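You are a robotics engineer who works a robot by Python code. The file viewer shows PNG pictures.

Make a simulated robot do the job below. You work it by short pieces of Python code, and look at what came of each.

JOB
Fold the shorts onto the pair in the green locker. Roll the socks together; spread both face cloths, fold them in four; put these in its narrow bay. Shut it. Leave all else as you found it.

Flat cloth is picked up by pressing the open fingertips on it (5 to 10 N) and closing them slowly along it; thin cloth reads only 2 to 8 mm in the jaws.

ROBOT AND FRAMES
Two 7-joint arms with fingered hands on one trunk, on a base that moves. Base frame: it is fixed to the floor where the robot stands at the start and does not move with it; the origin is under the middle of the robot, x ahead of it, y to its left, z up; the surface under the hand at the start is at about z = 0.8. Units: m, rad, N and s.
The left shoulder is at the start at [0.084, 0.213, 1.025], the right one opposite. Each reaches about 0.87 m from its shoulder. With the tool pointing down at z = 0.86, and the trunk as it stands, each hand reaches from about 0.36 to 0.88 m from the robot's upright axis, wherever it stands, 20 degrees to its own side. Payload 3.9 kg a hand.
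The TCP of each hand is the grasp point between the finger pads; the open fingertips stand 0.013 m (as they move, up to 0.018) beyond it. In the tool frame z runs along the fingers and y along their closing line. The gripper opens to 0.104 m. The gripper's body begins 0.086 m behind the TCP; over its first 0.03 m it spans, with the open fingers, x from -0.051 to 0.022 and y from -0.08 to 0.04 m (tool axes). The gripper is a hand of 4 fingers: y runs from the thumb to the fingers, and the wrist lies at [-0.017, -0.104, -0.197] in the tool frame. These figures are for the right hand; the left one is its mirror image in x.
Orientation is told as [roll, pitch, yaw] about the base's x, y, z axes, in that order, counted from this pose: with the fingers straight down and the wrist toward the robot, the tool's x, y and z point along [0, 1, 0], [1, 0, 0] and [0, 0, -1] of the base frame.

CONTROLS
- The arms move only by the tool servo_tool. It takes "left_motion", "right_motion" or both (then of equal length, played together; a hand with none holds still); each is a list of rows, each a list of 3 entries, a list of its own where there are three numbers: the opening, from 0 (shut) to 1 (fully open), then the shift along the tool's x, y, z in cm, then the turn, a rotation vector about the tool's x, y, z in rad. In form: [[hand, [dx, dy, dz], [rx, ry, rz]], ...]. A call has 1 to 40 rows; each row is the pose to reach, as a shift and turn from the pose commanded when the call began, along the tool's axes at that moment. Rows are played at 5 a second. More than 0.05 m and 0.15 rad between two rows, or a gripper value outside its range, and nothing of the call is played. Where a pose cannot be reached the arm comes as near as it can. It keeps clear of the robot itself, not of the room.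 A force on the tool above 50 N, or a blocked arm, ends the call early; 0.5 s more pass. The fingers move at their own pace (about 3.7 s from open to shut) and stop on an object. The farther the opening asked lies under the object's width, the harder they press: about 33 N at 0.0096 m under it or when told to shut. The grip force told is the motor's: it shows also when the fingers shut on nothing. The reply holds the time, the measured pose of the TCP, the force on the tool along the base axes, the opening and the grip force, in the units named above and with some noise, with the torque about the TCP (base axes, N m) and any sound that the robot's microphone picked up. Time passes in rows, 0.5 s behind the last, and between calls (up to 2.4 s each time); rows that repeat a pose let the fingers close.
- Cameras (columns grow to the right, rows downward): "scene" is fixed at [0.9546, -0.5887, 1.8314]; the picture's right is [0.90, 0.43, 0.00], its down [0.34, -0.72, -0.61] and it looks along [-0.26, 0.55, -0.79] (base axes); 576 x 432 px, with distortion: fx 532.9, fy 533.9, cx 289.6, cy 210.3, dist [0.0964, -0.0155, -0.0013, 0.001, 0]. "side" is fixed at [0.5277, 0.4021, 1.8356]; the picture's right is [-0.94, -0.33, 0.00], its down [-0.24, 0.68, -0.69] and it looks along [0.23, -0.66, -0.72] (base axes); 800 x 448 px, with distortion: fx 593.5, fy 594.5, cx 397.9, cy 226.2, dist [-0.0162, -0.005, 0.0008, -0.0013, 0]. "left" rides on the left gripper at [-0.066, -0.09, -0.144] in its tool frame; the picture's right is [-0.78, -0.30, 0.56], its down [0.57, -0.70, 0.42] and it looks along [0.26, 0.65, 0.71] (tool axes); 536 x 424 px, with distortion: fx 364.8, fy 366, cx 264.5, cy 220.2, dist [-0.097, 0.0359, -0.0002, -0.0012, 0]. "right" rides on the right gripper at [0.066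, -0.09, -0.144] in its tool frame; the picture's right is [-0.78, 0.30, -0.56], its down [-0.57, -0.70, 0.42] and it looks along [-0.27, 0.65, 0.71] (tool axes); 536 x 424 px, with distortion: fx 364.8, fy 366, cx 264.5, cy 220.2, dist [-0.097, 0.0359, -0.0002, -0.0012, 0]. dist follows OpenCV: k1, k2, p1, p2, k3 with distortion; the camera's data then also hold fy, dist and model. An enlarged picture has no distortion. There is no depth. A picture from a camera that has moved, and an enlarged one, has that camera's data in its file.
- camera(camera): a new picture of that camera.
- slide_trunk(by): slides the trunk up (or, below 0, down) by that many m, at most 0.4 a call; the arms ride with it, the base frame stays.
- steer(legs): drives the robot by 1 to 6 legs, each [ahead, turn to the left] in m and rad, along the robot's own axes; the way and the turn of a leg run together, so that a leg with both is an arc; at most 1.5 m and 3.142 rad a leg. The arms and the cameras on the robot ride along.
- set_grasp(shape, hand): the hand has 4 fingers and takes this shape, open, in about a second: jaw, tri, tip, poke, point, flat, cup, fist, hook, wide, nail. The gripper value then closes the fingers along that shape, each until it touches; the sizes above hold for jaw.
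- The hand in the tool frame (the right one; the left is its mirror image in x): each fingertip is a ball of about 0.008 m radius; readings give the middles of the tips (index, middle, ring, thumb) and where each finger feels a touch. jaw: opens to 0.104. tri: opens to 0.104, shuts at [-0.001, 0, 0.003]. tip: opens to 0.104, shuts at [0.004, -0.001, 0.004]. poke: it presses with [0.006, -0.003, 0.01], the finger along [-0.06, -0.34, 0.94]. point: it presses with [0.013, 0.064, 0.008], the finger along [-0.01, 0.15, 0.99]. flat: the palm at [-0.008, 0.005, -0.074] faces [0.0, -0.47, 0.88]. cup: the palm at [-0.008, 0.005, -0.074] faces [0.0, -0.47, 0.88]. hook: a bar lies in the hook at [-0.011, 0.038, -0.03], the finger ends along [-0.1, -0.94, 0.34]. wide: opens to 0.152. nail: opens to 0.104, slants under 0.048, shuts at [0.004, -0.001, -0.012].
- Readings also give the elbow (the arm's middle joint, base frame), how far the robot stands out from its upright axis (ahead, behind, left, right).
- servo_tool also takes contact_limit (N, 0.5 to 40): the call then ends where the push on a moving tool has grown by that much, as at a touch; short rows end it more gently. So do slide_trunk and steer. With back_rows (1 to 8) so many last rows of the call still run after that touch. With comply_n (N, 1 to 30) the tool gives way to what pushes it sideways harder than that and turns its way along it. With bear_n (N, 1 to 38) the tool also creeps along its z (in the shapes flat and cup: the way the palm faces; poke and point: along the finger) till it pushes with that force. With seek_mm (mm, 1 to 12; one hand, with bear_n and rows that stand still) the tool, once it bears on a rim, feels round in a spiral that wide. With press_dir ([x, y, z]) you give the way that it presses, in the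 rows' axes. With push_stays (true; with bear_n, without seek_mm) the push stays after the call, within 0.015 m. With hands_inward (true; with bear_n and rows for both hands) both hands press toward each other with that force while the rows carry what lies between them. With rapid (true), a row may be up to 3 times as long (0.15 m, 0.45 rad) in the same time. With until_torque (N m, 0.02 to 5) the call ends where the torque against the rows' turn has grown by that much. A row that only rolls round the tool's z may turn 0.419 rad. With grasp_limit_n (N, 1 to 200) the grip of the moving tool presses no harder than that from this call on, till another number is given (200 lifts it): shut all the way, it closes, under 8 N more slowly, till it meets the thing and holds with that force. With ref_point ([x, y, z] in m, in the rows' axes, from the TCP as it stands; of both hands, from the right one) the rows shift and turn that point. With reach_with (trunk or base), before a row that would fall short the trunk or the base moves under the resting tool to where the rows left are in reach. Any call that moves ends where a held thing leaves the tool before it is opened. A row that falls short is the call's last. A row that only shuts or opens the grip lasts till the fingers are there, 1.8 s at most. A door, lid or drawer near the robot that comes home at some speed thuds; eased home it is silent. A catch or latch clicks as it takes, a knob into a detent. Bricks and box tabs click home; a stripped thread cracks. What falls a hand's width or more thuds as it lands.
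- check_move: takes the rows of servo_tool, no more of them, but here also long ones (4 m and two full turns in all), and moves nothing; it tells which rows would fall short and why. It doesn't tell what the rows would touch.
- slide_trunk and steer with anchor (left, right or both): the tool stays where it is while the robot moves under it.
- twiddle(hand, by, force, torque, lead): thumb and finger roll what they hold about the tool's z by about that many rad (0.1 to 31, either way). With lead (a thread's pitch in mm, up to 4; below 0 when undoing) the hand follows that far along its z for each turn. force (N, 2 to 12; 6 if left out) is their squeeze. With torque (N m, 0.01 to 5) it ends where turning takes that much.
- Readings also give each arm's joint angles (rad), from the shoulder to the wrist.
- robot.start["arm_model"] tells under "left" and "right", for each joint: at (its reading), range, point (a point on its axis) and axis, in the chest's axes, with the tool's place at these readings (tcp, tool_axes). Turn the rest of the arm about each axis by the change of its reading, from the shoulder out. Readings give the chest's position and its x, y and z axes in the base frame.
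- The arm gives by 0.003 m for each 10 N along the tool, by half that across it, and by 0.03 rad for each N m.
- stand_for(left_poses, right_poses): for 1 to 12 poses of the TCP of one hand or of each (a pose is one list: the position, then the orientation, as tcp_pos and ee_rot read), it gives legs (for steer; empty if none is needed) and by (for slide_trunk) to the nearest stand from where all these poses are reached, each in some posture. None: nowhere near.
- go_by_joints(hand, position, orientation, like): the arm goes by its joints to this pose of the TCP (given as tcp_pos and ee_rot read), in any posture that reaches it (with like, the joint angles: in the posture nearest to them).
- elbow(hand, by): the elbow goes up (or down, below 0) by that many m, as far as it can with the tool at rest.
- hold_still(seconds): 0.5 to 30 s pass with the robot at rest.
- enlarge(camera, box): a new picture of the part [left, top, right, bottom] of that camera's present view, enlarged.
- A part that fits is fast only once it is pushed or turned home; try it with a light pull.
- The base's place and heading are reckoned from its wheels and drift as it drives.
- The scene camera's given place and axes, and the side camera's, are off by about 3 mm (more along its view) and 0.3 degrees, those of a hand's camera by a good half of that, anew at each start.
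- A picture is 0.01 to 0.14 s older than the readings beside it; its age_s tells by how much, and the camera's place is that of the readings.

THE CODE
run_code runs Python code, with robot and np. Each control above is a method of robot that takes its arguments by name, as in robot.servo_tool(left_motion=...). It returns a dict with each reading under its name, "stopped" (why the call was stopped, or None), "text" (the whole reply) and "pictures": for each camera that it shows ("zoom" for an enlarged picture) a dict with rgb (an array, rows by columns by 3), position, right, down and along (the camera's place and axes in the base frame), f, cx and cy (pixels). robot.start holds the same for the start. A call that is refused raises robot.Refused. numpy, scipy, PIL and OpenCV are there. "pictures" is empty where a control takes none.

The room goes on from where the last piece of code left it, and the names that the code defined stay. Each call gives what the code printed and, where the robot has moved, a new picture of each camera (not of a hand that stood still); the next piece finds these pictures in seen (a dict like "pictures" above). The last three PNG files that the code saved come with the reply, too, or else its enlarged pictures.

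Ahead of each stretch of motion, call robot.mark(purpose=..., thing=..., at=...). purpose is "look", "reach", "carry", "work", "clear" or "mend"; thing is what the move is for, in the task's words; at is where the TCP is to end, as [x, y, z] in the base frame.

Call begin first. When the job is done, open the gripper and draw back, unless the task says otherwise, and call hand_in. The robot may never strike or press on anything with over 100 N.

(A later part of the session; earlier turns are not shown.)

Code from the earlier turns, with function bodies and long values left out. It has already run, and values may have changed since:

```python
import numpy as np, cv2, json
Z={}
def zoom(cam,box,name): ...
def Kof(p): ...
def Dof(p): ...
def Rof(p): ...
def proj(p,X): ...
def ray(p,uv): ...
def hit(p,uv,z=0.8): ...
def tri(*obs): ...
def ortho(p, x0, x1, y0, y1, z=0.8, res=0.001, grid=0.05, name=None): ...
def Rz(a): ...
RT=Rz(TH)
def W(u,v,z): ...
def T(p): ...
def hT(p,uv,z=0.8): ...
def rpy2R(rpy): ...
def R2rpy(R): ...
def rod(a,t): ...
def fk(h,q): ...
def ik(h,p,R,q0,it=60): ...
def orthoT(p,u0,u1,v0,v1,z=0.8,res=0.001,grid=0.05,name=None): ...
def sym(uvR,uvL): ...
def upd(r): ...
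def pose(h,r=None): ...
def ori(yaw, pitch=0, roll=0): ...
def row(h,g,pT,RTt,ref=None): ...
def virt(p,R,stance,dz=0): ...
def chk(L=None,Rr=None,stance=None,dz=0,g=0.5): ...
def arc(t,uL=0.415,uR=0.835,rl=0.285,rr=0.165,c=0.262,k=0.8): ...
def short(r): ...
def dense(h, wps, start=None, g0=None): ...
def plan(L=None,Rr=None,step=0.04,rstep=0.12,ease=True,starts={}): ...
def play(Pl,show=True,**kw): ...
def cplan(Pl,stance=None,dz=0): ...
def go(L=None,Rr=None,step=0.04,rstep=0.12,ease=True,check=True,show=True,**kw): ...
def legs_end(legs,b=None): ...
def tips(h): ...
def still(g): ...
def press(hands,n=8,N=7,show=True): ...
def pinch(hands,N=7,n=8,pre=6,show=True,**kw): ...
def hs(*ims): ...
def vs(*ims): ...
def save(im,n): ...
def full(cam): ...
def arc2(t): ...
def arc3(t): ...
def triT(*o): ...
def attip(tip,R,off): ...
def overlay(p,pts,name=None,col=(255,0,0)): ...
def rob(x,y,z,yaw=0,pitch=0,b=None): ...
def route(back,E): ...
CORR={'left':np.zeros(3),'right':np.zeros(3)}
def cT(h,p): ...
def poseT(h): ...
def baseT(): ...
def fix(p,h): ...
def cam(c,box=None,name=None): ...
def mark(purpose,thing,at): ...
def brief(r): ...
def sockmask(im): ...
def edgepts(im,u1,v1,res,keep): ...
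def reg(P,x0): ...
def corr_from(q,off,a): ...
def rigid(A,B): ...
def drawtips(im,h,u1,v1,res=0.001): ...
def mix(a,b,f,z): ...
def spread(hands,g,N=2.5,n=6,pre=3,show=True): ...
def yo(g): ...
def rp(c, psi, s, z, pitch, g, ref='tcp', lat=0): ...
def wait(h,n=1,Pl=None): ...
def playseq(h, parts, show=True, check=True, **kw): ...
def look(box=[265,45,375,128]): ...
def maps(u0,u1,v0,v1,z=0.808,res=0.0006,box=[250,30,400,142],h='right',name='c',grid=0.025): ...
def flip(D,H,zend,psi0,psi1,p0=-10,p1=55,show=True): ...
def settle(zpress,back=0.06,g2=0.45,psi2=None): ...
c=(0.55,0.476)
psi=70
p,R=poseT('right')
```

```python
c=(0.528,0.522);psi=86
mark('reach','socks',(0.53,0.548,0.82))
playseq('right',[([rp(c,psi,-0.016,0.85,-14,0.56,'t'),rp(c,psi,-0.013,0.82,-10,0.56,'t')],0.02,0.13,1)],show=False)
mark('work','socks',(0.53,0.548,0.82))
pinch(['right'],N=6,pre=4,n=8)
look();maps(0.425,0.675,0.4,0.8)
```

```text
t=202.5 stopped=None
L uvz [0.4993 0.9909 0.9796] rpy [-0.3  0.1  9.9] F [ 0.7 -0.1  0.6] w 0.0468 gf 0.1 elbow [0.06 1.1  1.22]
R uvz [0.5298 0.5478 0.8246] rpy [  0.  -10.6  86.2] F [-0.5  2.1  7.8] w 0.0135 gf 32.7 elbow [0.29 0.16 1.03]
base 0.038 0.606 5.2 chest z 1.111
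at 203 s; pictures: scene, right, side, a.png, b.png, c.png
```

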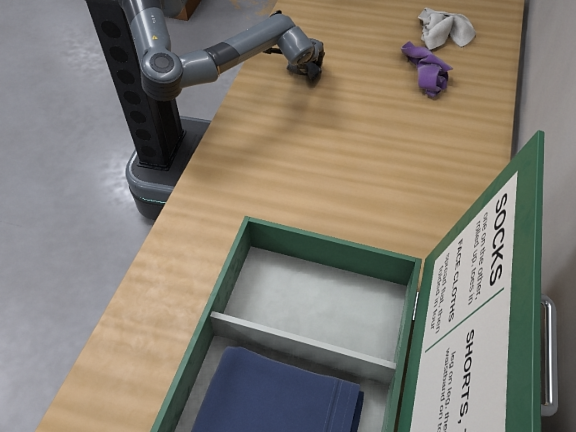

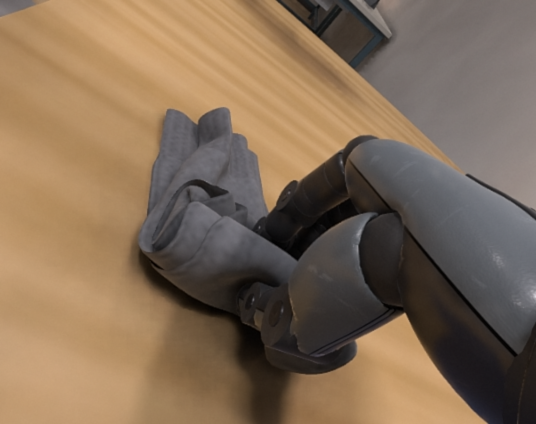

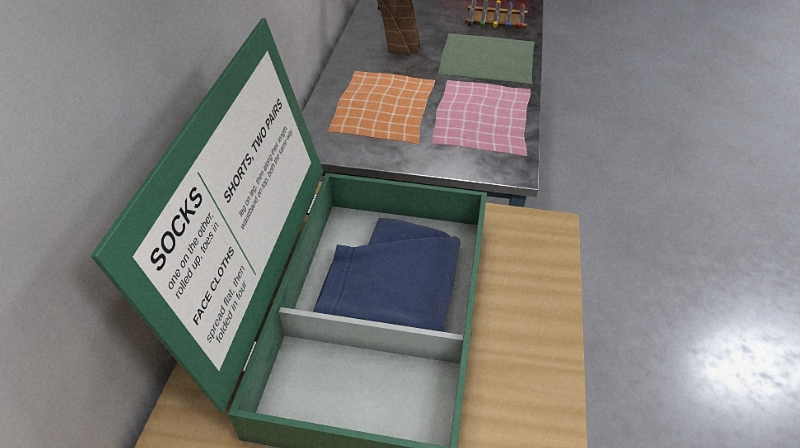

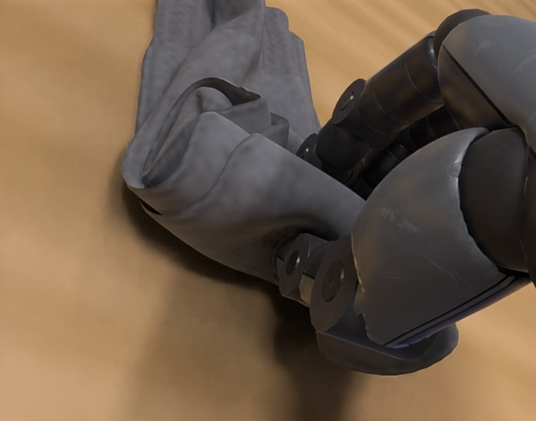

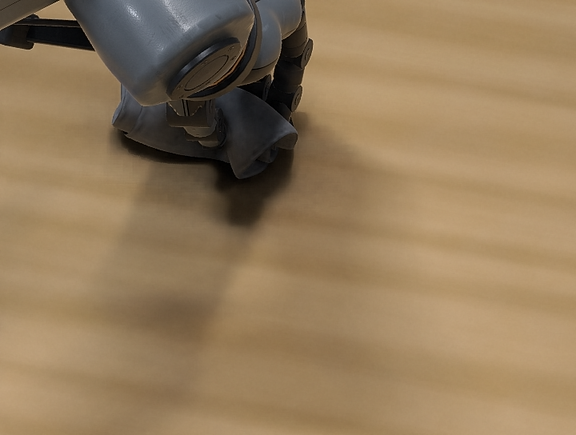

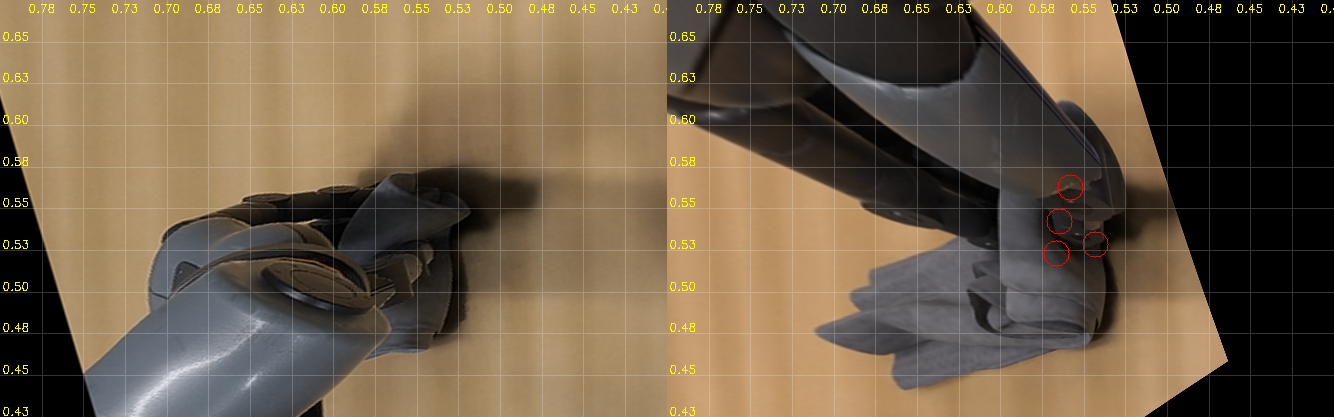

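```python
p,R=poseT('right');cc=p[:2];e=np.array([0.503,0.615]);w=[]
for f,z,pf in((0.02,0.848,0.25),(0.22,0.872,0.52),(0.56,0.874,0.8),(0.88,0.862,0.95),(1,0.851,1)):
    w.append((np.r_[cc+(e-cc)*f,z],ori(86+22*f,-10+65*pf),0))
mark('work','socks',w[-1][0])
playseq('right',[(w,0.014,0.1,1)])
look([265,20,375,103]);maps(0.425,0.675,0.4,0.8)
```

```text
t=206.0 stopped=None
L uvz [0.5002 0.9902 0.9793] rpy [-0.3  0.1  9.9] F [ 0.2 -0.   1. ] w 0.0468 gf 0.0 elbow [0.06 1.1  1.22]
R uvz [0.5036 0.6141 0.8474] rpy [  0.5  55.3 108.5] F [ 0.7 -0.6  0.7] w 0.0090 gf 32.6 elbow [0.43 0.37 1.09]
base 0.038 0.606 5.2 chest z 1.111
at 206 s; pictures: scene, right, side, a.png, b.png, c.png
```

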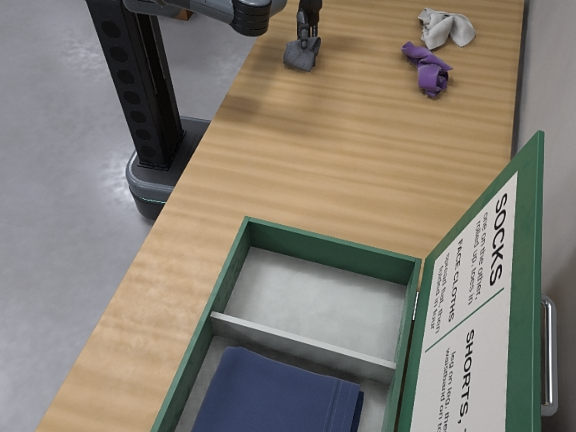

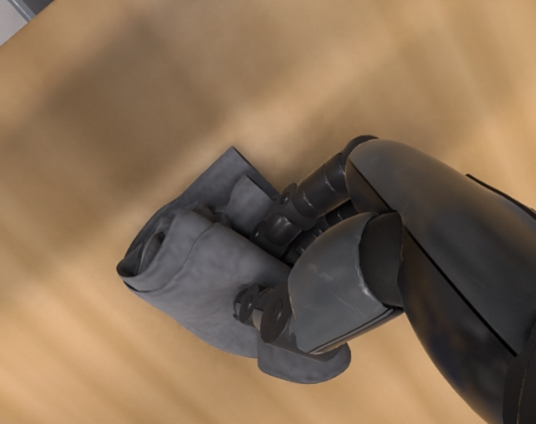

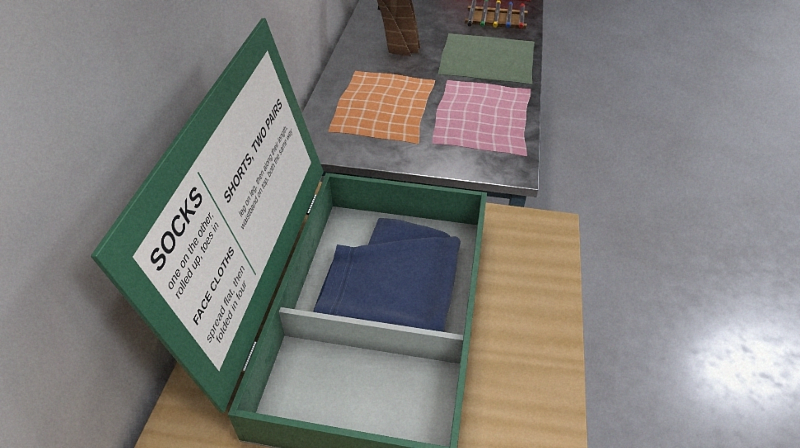

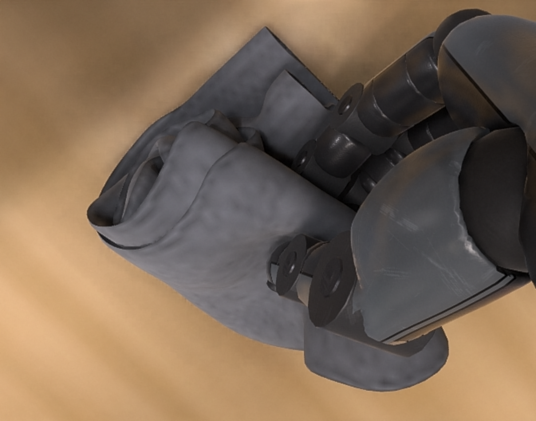

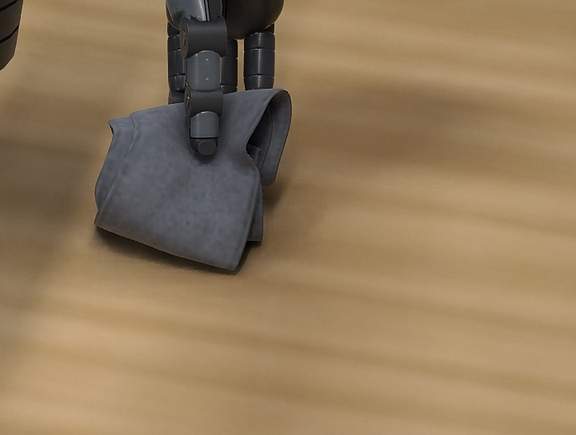

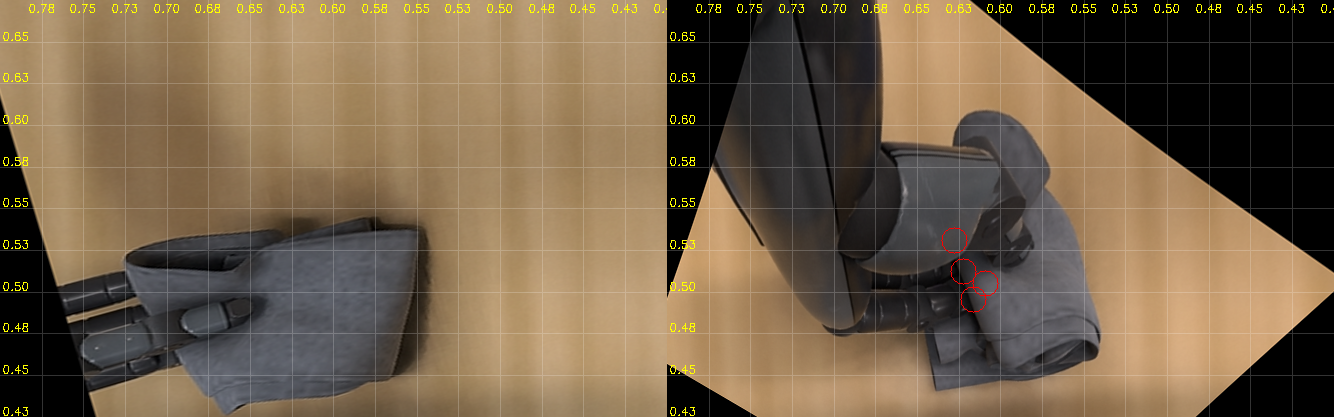

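```python
settle(0.838,back=0.07,g2=0.55,psi2=95)
look([265,20,375,103]);maps(0.425,0.675,0.4,0.8)
```

```text
t=209.9 stopped=None
L uvz [0.5004 0.9907 0.9791] rpy [-0.3  0.1  9.9] F [ 0.  -0.4  0.6] w 0.0468 gf 0.0 elbow [0.06 1.1  1.22]
R uvz [0.5068 0.5737 0.8943] rpy [  0.1 -13.9  94.7] F [-0.   0.4 -0.1] w 0.0567 gf 0.0 elbow [0.3  0.16 1.06]
base 0.038 0.606 5.2 chest z 1.111
at 210 s; pictures: scene, right, side, a.png, b.png, c.png
```

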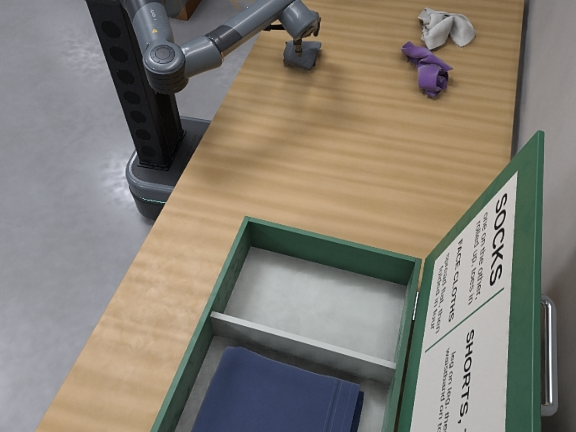

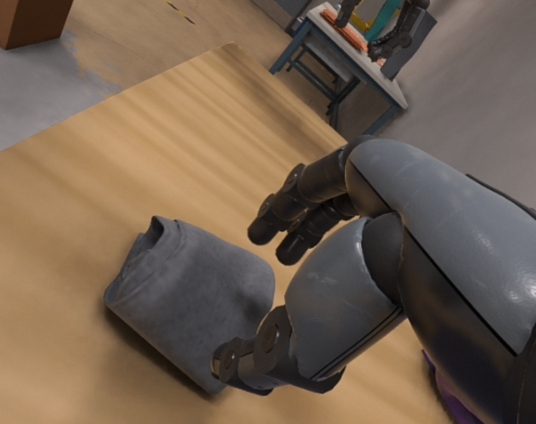

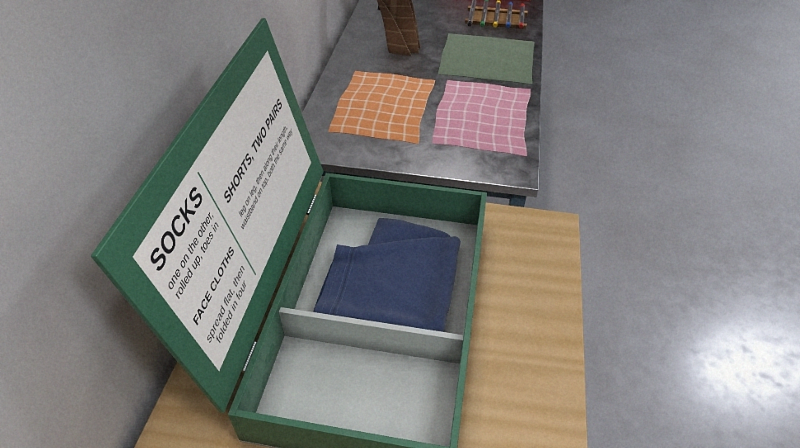

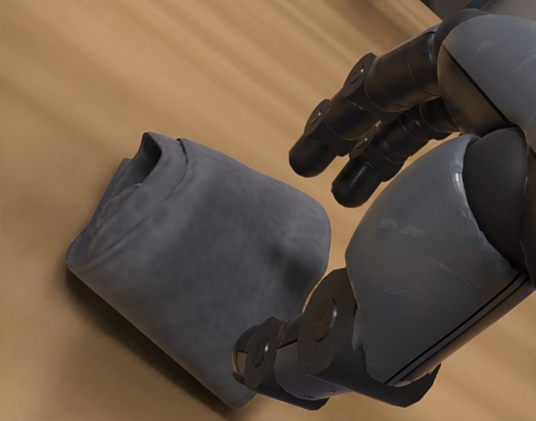

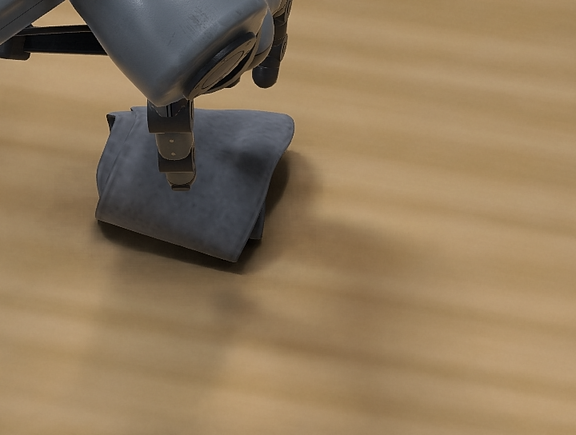

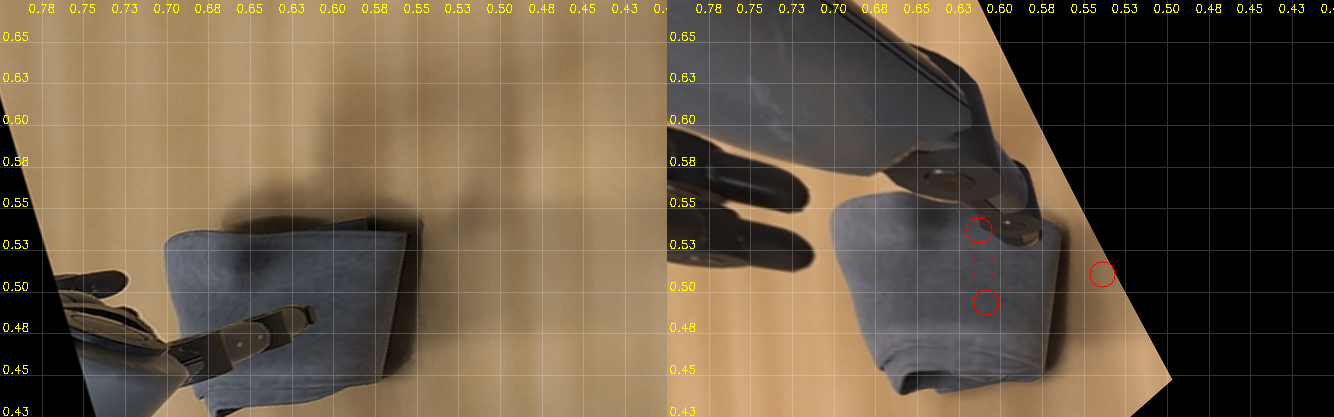

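```python
cam('scene',[392,38,472,102],'a');cam('scene',[405,0,485,58],'b');cam('left',[280,0,480,130],'c');
```

```text
at 210 s; pictures: a.png, b.png, c.png
```

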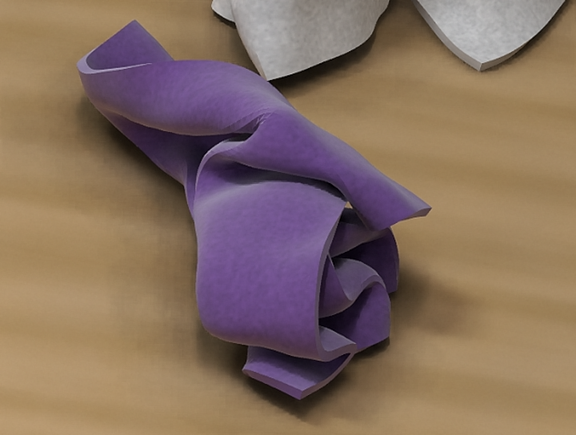

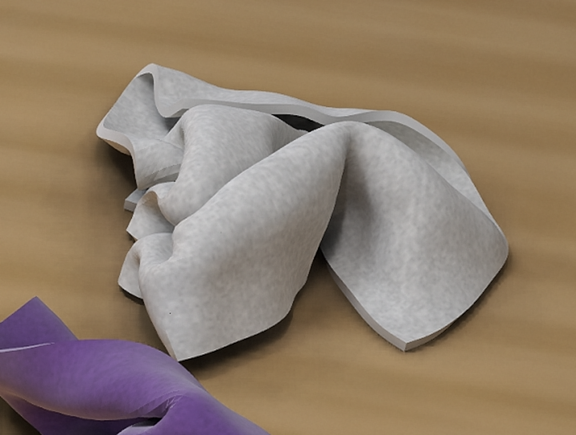

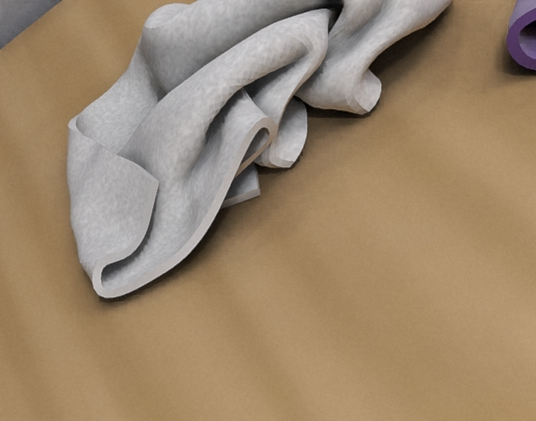

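```python
pl,Rl=rob(0.52,0.3,1.05,10);pr,Rq=rob(0.5,-0.15,1.05,25)
mark('clear','socks',pr)
go([(poseT('left')[0]*0.5+pl*0.5,ori(12),0.45),(pl,Rl,0.4)],[((0.51,0.55,0.97),ori(70,-8),0.5),(pr,Rq,0.4)],rstep=0.14)
legs=route(0,(0.16,0.39,0));print(legs)
mark('reach','face cloths',(0.8,0.77,0.82))
r=upd(robot.steer(legs=legs));brief(r)
```

```text
t=212.5 stopped=None
L uvz [0.5285 0.952  1.0501] rpy [ 0.1  0.  14.9] F [0.2 0.1 0.5] w 0.0411 gf 0.2 elbow [0.11 1.11 1.22]
R uvz [0.5498 0.5018 1.0506] rpy [ 0.1 -0.1 30.2] F [0.3 0.3 0.4] w 0.0420 gf 0.2 elbow [0.28 0.14 1.16]
base 0.038 0.606 5.2 chest z 1.112
[[0, -1.1476896268555168], [0.24821596654368966, 0], [0, 1.0573461250703133]]
t=220.2 stopped=None
L uvz [0.6826 0.6832 1.0503] rpy [0.2 0.  9.5] F [0.  0.2 0.4] w 0.0411 gf 0.0 elbow [0.29 0.88 1.22]
R uvz [0.6567 0.2324 1.0499] rpy [ 0.1 -0.1 24.4] F [-0.4  0.4  0.1] w 0.0417 gf 0.0 elbow [ 0.36 -0.1   1.16]
base 0.156 0.389 -0.5 chest z 1.112
at 220 s; pictures: scene, right, left, side
```

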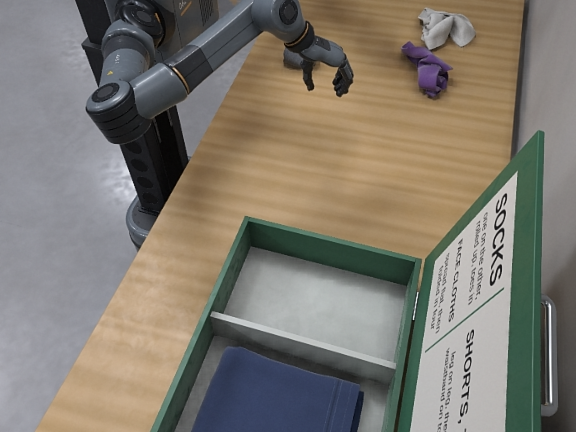

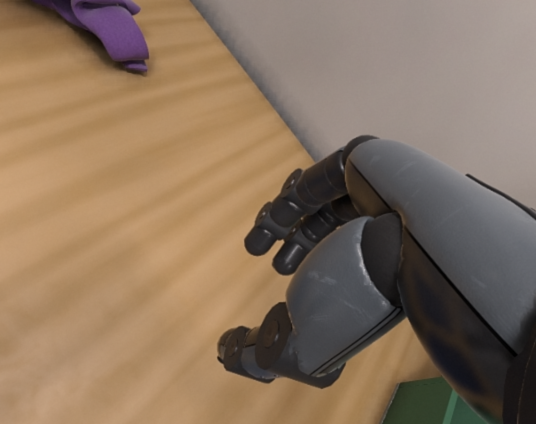

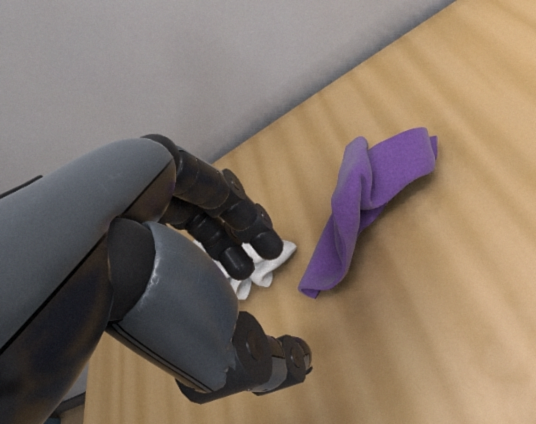

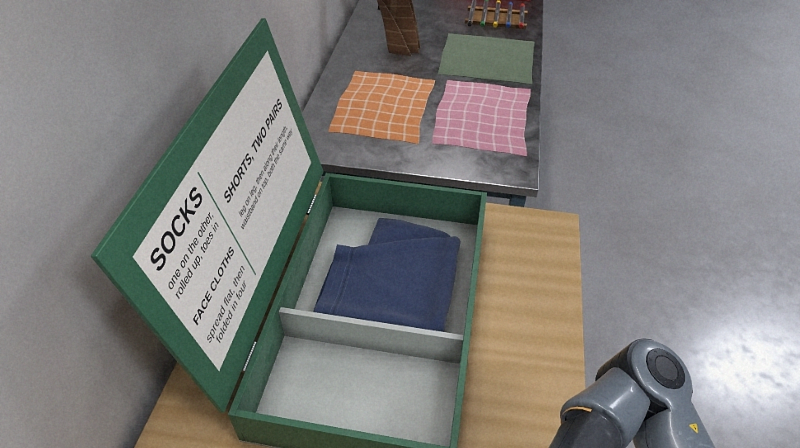

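```python
pl=cam('left');pr=cam('right');sc=cam('scene')
box=(0.6,1.17,0.3,0.9)
ims=[orthoT(p,*box,z=0.802,res=0.0012) for p in(sc,pl,pr)]
save(hs(*ims),'c')
cam('left',[270,110,470,310],'a');cam('right',[0,0,190,110],'b');
```

```text
at 220 s; pictures: c.png, a.png, b.png
```

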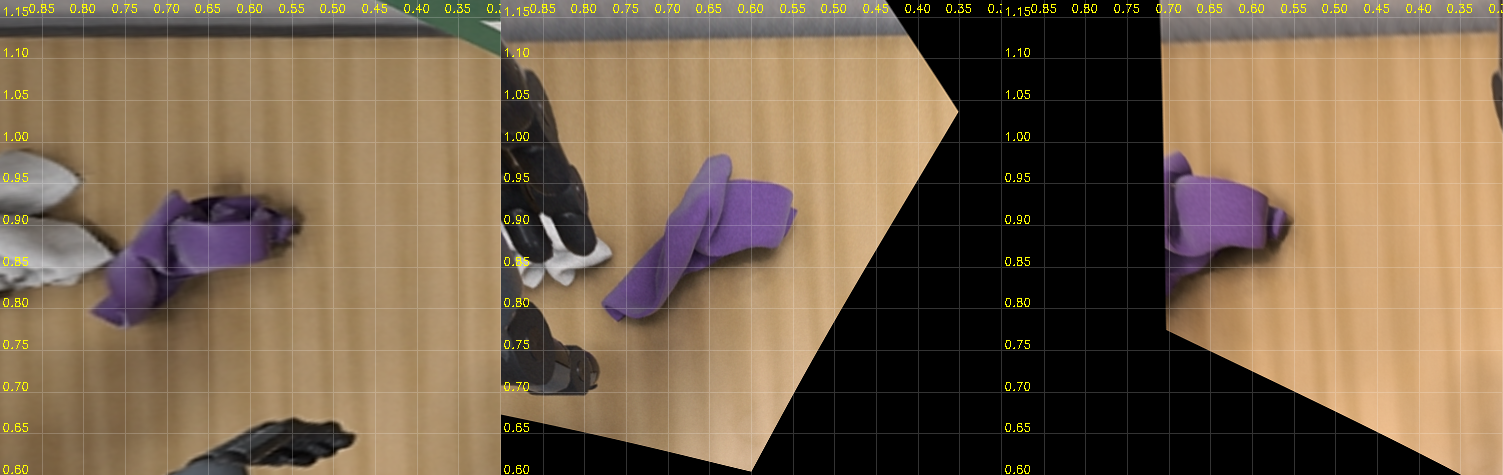

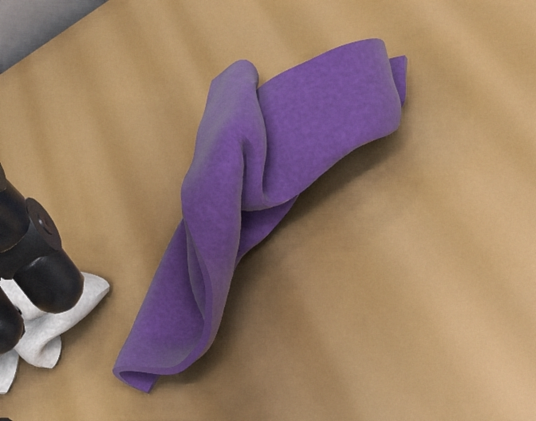

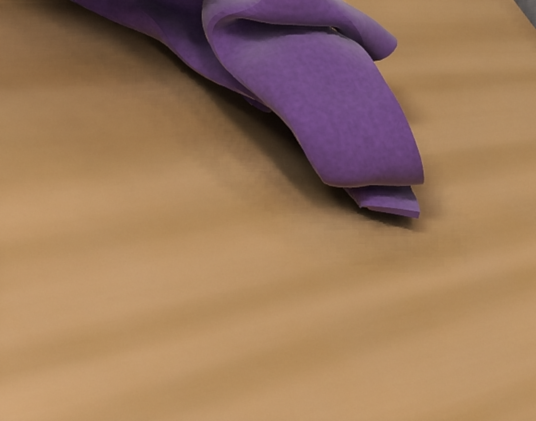

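```python
def nudge(h,q,off,a):
    c=CORR[h];d=corr_from(q,np.array(off),np.radians(a))
    CORR[h]=np.r_[Rz(d[2])[:2,:2]@c[:2]+d[:2],c[2]+d[2]]
nudge('left',[0.9,0.7],[0,-0.003],-0.9);nudge('right',[0.9,0.55],[-0.003,0],-1.1)
mark('reach','face cloths',(0.8,0.757,0.815))
go(L=[((0.775,0.745,0.94),ori(40),0.45),((0.798,0.757,0.875),ori(47),0.45)])
pl=cam('left',[150,130,420,400],'a')
save(drawtips(orthoT(cam('left'),0.7,1.0,0.55,0.9,z=0.812,res=0.0005,grid=0.025),'left',1.0,0.9,0.0005),'b')
```

```text
t=222.6 stopped=None
L uvz [0.7978 0.757  0.875 ] rpy [-0.   0.1 47.2] F [ 0.6 -0.2  0.5] w 0.0459 gf 0.1 elbow [0.41 0.86 1.14]
R uvz [0.6476 0.2369 1.0499] rpy [ 0.1 -0.1 23.3] F [-0.1  0.5  0.1] w 0.0417 gf 0.1 elbow [ 0.34 -0.08  1.16]
base 0.151 0.401 -1.5 chest z 1.113
at 223 s; pictures: scene, left, side, a.png, b.png
```

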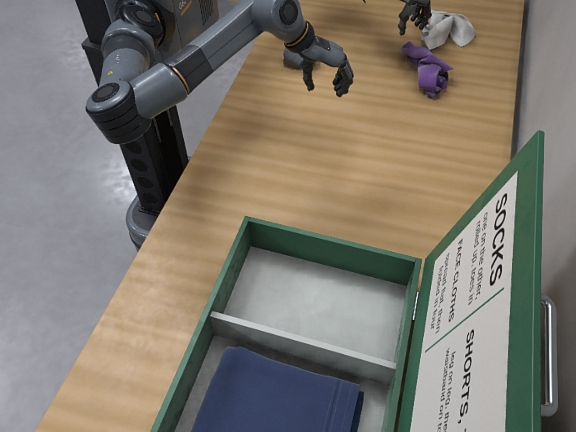

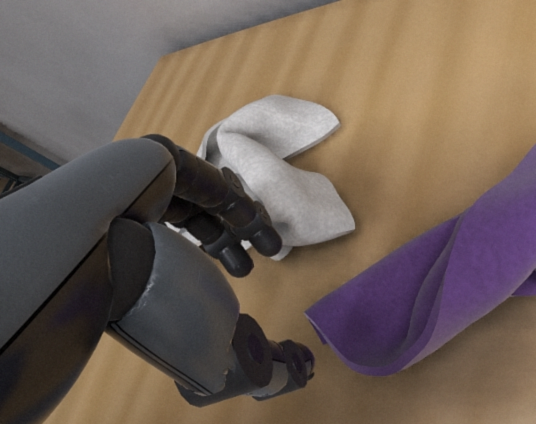

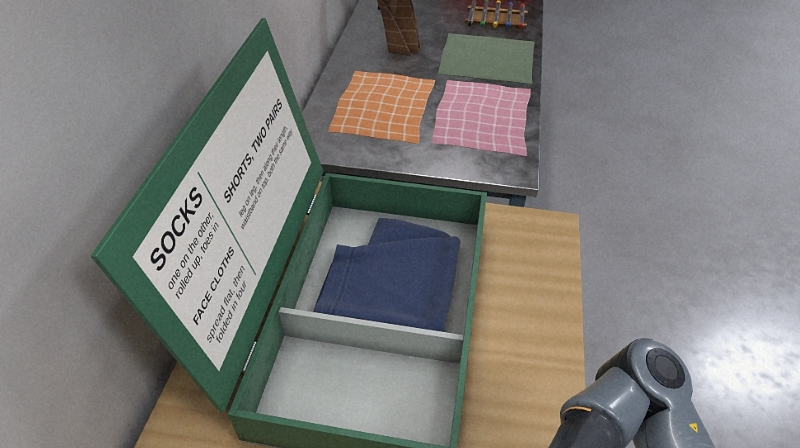

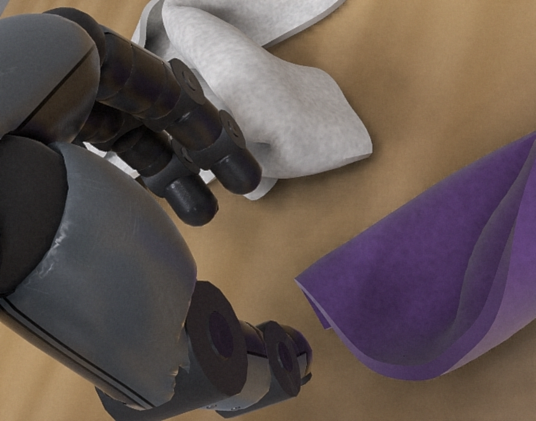

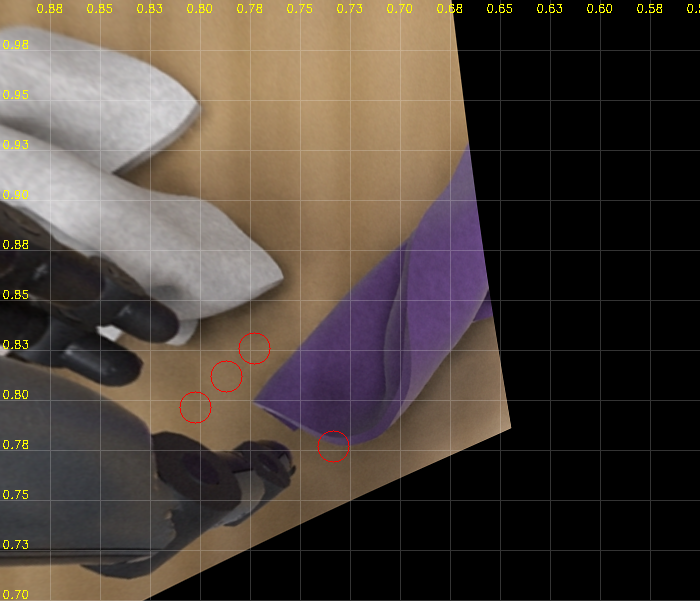

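```python
go(L=[((0.802,0.756,0.82),ori(47),0.45)],step=0.025,show=False)
mark('work','face cloths',(0.802,0.756,0.812))
pinch(['left'],N=5,pre=5,n=7)
mark('work','face cloths',(0.7,0.48,1.27))
go(L=[((0.804,0.752,0.86),ori(47),0),((0.82,0.70,1.02),ori(38),0),((0.79,0.61,1.2),ori(20,-10),0),((0.72,0.48,1.27),ori(0,-20),0)],step=0.035)
```

```text
t=228.6 stopped=None
L uvz [0.8024 0.7554 0.8109] rpy [-0.2 -0.2 46.8] F [-0.1 -0.1  5.4] w 0.0075 gf 33.4 elbow [0.42 0.85 1.11]
R uvz [0.6469 0.2366 1.0502] rpy [ 0.1 -0.2 23.3] F [0.  0.  0.1] w 0.0417 gf 0.1 elbow [ 0.34 -0.08  1.16]
base 0.151 0.401 -1.5 chest z 1.113
left_touch: [[-0.0126, 0.0125, 0.0124], -, -, -]
t=232.9 stopped=None
L uvz [0.7216 0.4799 1.267 ] rpy [ -0.  -19.5   0. ] F [0.5 0.  0.3] w 0.0039 gf 33.1 elbow [0.45 0.79 1.26]
R uvz [0.6477 0.2367 1.0499] rpy [ 0.1 -0.2 23.3] F [0. 0. 0.] w 0.0417 gf 0.2 elbow [ 0.34 -0.08  1.16]
base 0.151 0.401 -1.5 chest z 1.112
at 233 s; pictures: scene, left, side
```

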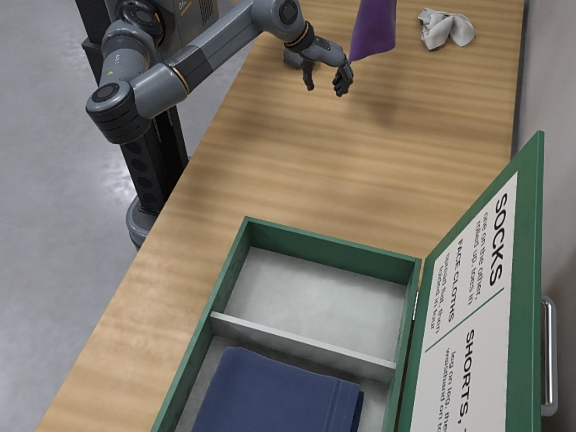

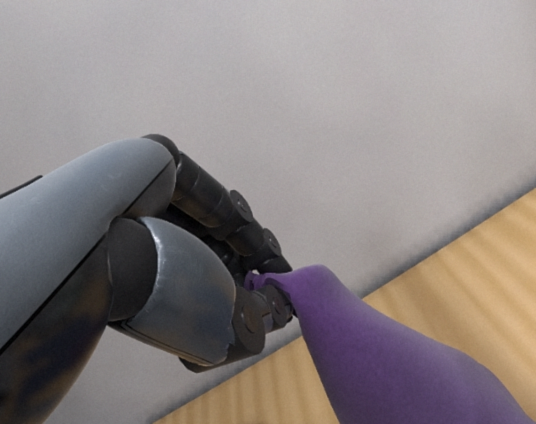

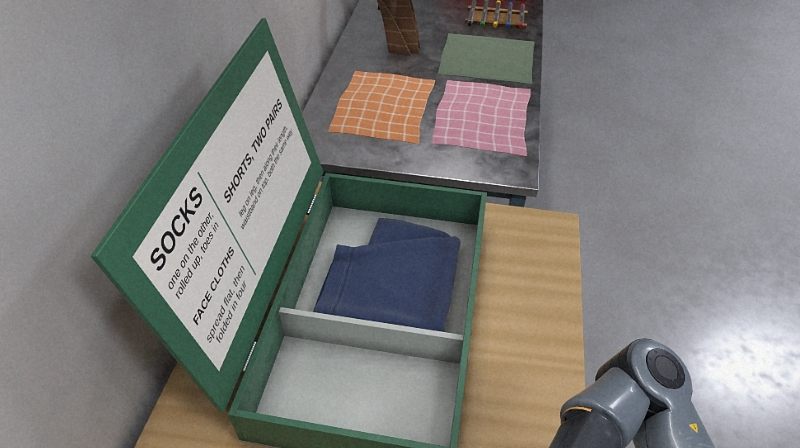

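```python
cam('right',None,'a');cam('scene',[310,0,430,90],'b');
```

```text
at 235 s; pictures: a.png, b.png
```

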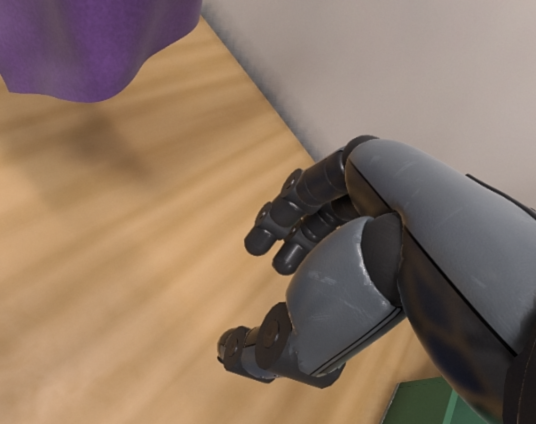

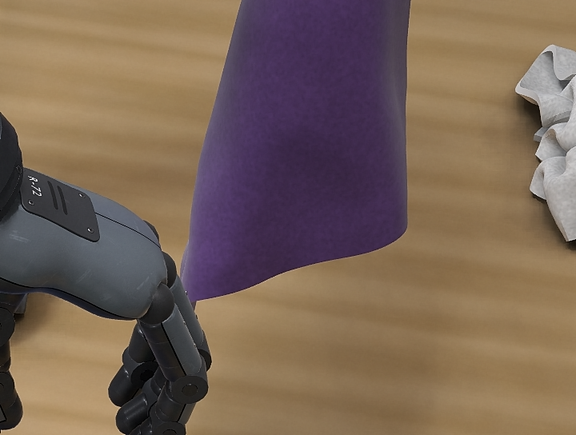

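```python
print(triT((Z['a'],(10,92)),(Z['b'],(195,300))))
CAMT={}
for h in('left','right'):
    p=cam(h);pp,R=poseT(h)
    CAMT[h]=dict(pos=R.T@(T(p['position'])-pp),ax=[R.T@T(p[k]) for k in('right','down','along')],p=p)
def fakecam(h,pp,R):
    q=dict(CAMT[h]['p']);q['position']=RT@(np.array(pp)+R@CAMT[h]['pos'])
    for k,a in zip(('right','down','along'),CAMT[h]['ax']):q[k]=RT@R@a
    return q
pts=[W(0.72,0.47,z) for z in(0.88,1.0,1.15)]
for pos,y,pt,ro in[((0.6,0.27,1.05),20,-35,0),((0.6,0.28,1.05),30,-45,0),((0.62,0.28,1.05),30,-30,25),((0.62,0.28,1.05),20,-30,40),((0.6,0.3,1.02),20,-45,30)]:
    print(pos,y,pt,ro,proj(fakecam('right',pos,ori(y,pt,ro)),pts).round().tolist(),short(chk([(np.array((0.72,0.48,1.27)),ori(70,-10))],[(np.array(pos),ori(y,pt,ro))])))
```

```text
(array([0.6658, 0.4792, 0.9154]), array([0.0028, 0.0028]))
(0.6, 0.27, 1.05) 20 -35 0 [[23.0, 238.0], [85.0, 140.0], [182.0, -5.0]] R:row 1 (row 1: joint 4, 6 at its end (1 is at the shoulder); short by 0.027 m and 0.279 rad; another posture of
(0.6, 0.28, 1.05) 30 -45 0 [[40.0, 292.0], [108.0, 195.0], [201.0, 67.0]] R:row 1 (row 1: the arm would meet the robot's body; short by 0.034 m and 0.419 rad; another posture of the arm 
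(0.62, 0.28, 1.05) 30 -30 25 [[150.0, 302.0], [172.0, 208.0], [210.0, 57.0]] 
(0.62, 0.28, 1.05) 20 -30 40 [[170.0, 335.0], [170.0, 236.0], [173.0, 84.0]] 
(0.6, 0.3, 1.02) 20 -45 30 [[140.0, 344.0], [168.0, 235.0], [208.0, 88.0]] R:row 1 (row 1: the arm would meet the robot's body; short by 0.043 m and 0.454 rad; another posture of the arm
at 238 s; pictures: scene, side
```

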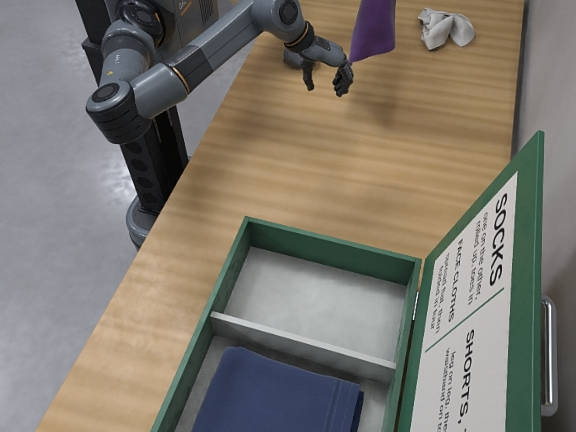

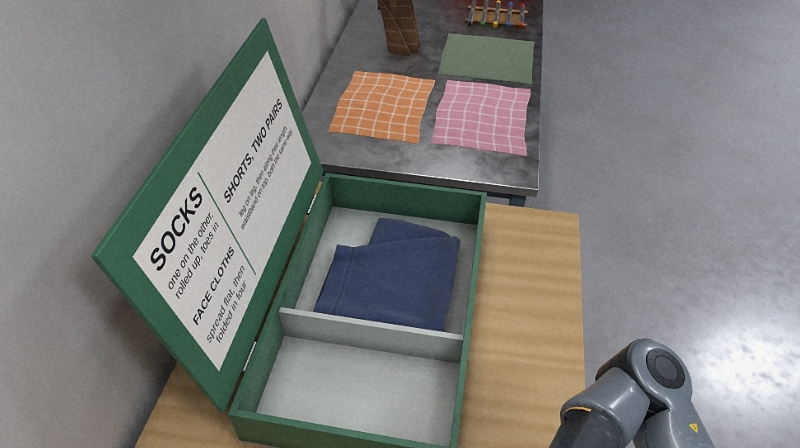

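```python
mark('reach','face cloths',(0.7,0.38,1.0))
go([((0.75,0.47,1.23),ori(95,-10),0)],[((0.63,0.27,1.04),ori(20,-30,40),0.6)],rstep=0.12)
cam('scene',[310,0,450,105],'b');
```

```text
Traceback (most recent call last):
  File "code78", line 3, in <module>
    go([((0.75,0.47,1.23),ori(95,-10),0)],[((0.63,0.27,1.04),ori(20,-30,40),0.6)],rstep=0.12)
    ~~^^^^^^^^^^^^^^^^^^^^^^^^^^^^^^^^^^^^^^^^^^^^^^^^^^^^^^^^^^^^^^^^^^^^^^^^^^^^^^^^^^^^^^^
  File "code10", line 58, in go
    if c: raise RuntimeError('not played: '+c)
          ^^^^^^^^^^^^^^^^^^^^^^^^^^^^^^^^^^^^
RuntimeError: not played: L:row 15, 16 (row 15: the arm would meet the robot's body; short by 0.002 m and 0.07 rad; the last pose is in re
at 238 s; pictures: scene, side
```

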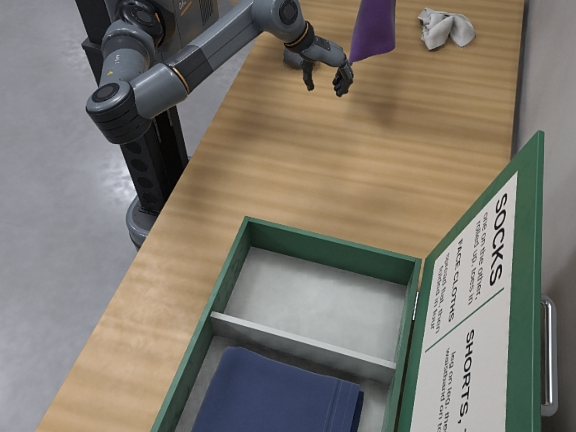

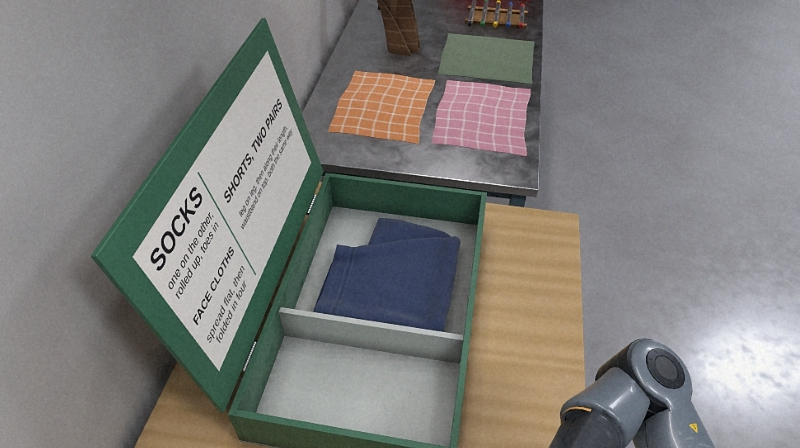

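```python
for yaw,pt in((100,5),(90,5),(90,0),(80,0),(70,-10)):
    Pl=plan([((0.74,0.49,1.23),ori(yaw,pt),0)],[((0.63,0.27,1.04),ori(20,-30,40),0.6)],rstep=0.12);c=cplan(Pl);print(yaw,pt,c)
    if not c:break
if not c:
    play(Pl);cam('scene',[310,0,450,105],'b');
```

```text
100 5 
t=243.3 stopped=None
L uvz [0.7402 0.4901 1.2302] rpy [-0.5  5.  99.8] F [0.4 0.1 0.2] w 0.0018 gf 32.8 elbow [0.43 0.55 1.37]
R uvz [0.6299 0.2706 1.0391] rpy [ 39.8 -29.8  20.2] F [-0.3  1.4 -0.5] w 0.0618 gf 0.0 elbow [ 0.24 -0.1   1.2 ]
base 0.151 0.401 -1.5 chest z 1.111
at 243 s; pictures: scene, right, left, side, b.png
```

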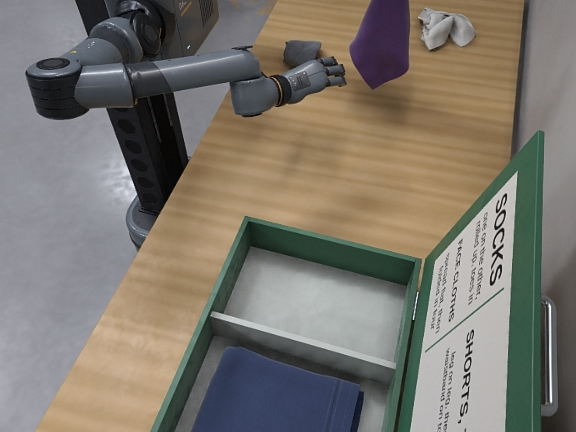

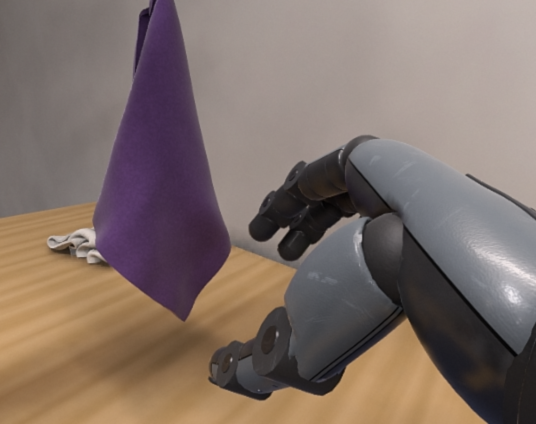

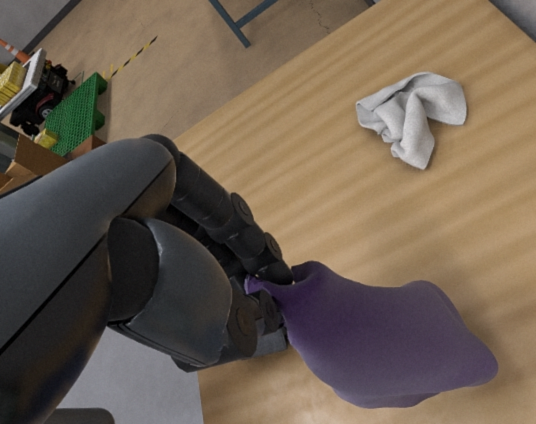

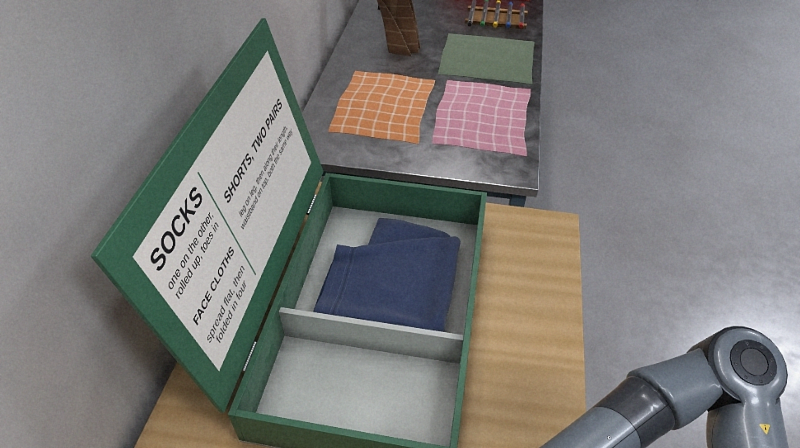

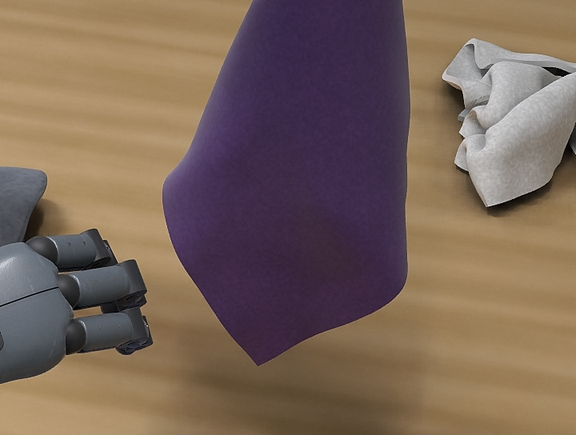

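```python
for yaw in(-120,-105,-90):
    Pl=plan([((0.75,0.49,1.23),ori(0,0),0),((0.76,0.48,1.23),ori(yaw,0),0)],None,rstep=0.14);c=cplan(Pl);print(yaw,c)
    if not c:break
if not c:
    play(Pl);cam('scene',[310,0,450,105],'b');cam('right',None,'a')
```

```text
-120 L:row 24, 25, 26, 27, 28, 29, 30 (row 24: the arm would meet the robot's body; short by 0.001 m and 3.054 rad; t
-105 L:row 24, 25, 26, 27, 28 (row 24: joint 3, 6 at its end (1 is at the shoulder); short by 0.001 m and 3.054 rad; 
-90 L:row 24, 25, 26 (row 24: joint 6 at its end (1 is at the shoulder); short by 0.001 m and 3.054 rad; another pos
at 245 s; pictures: scene, side
```

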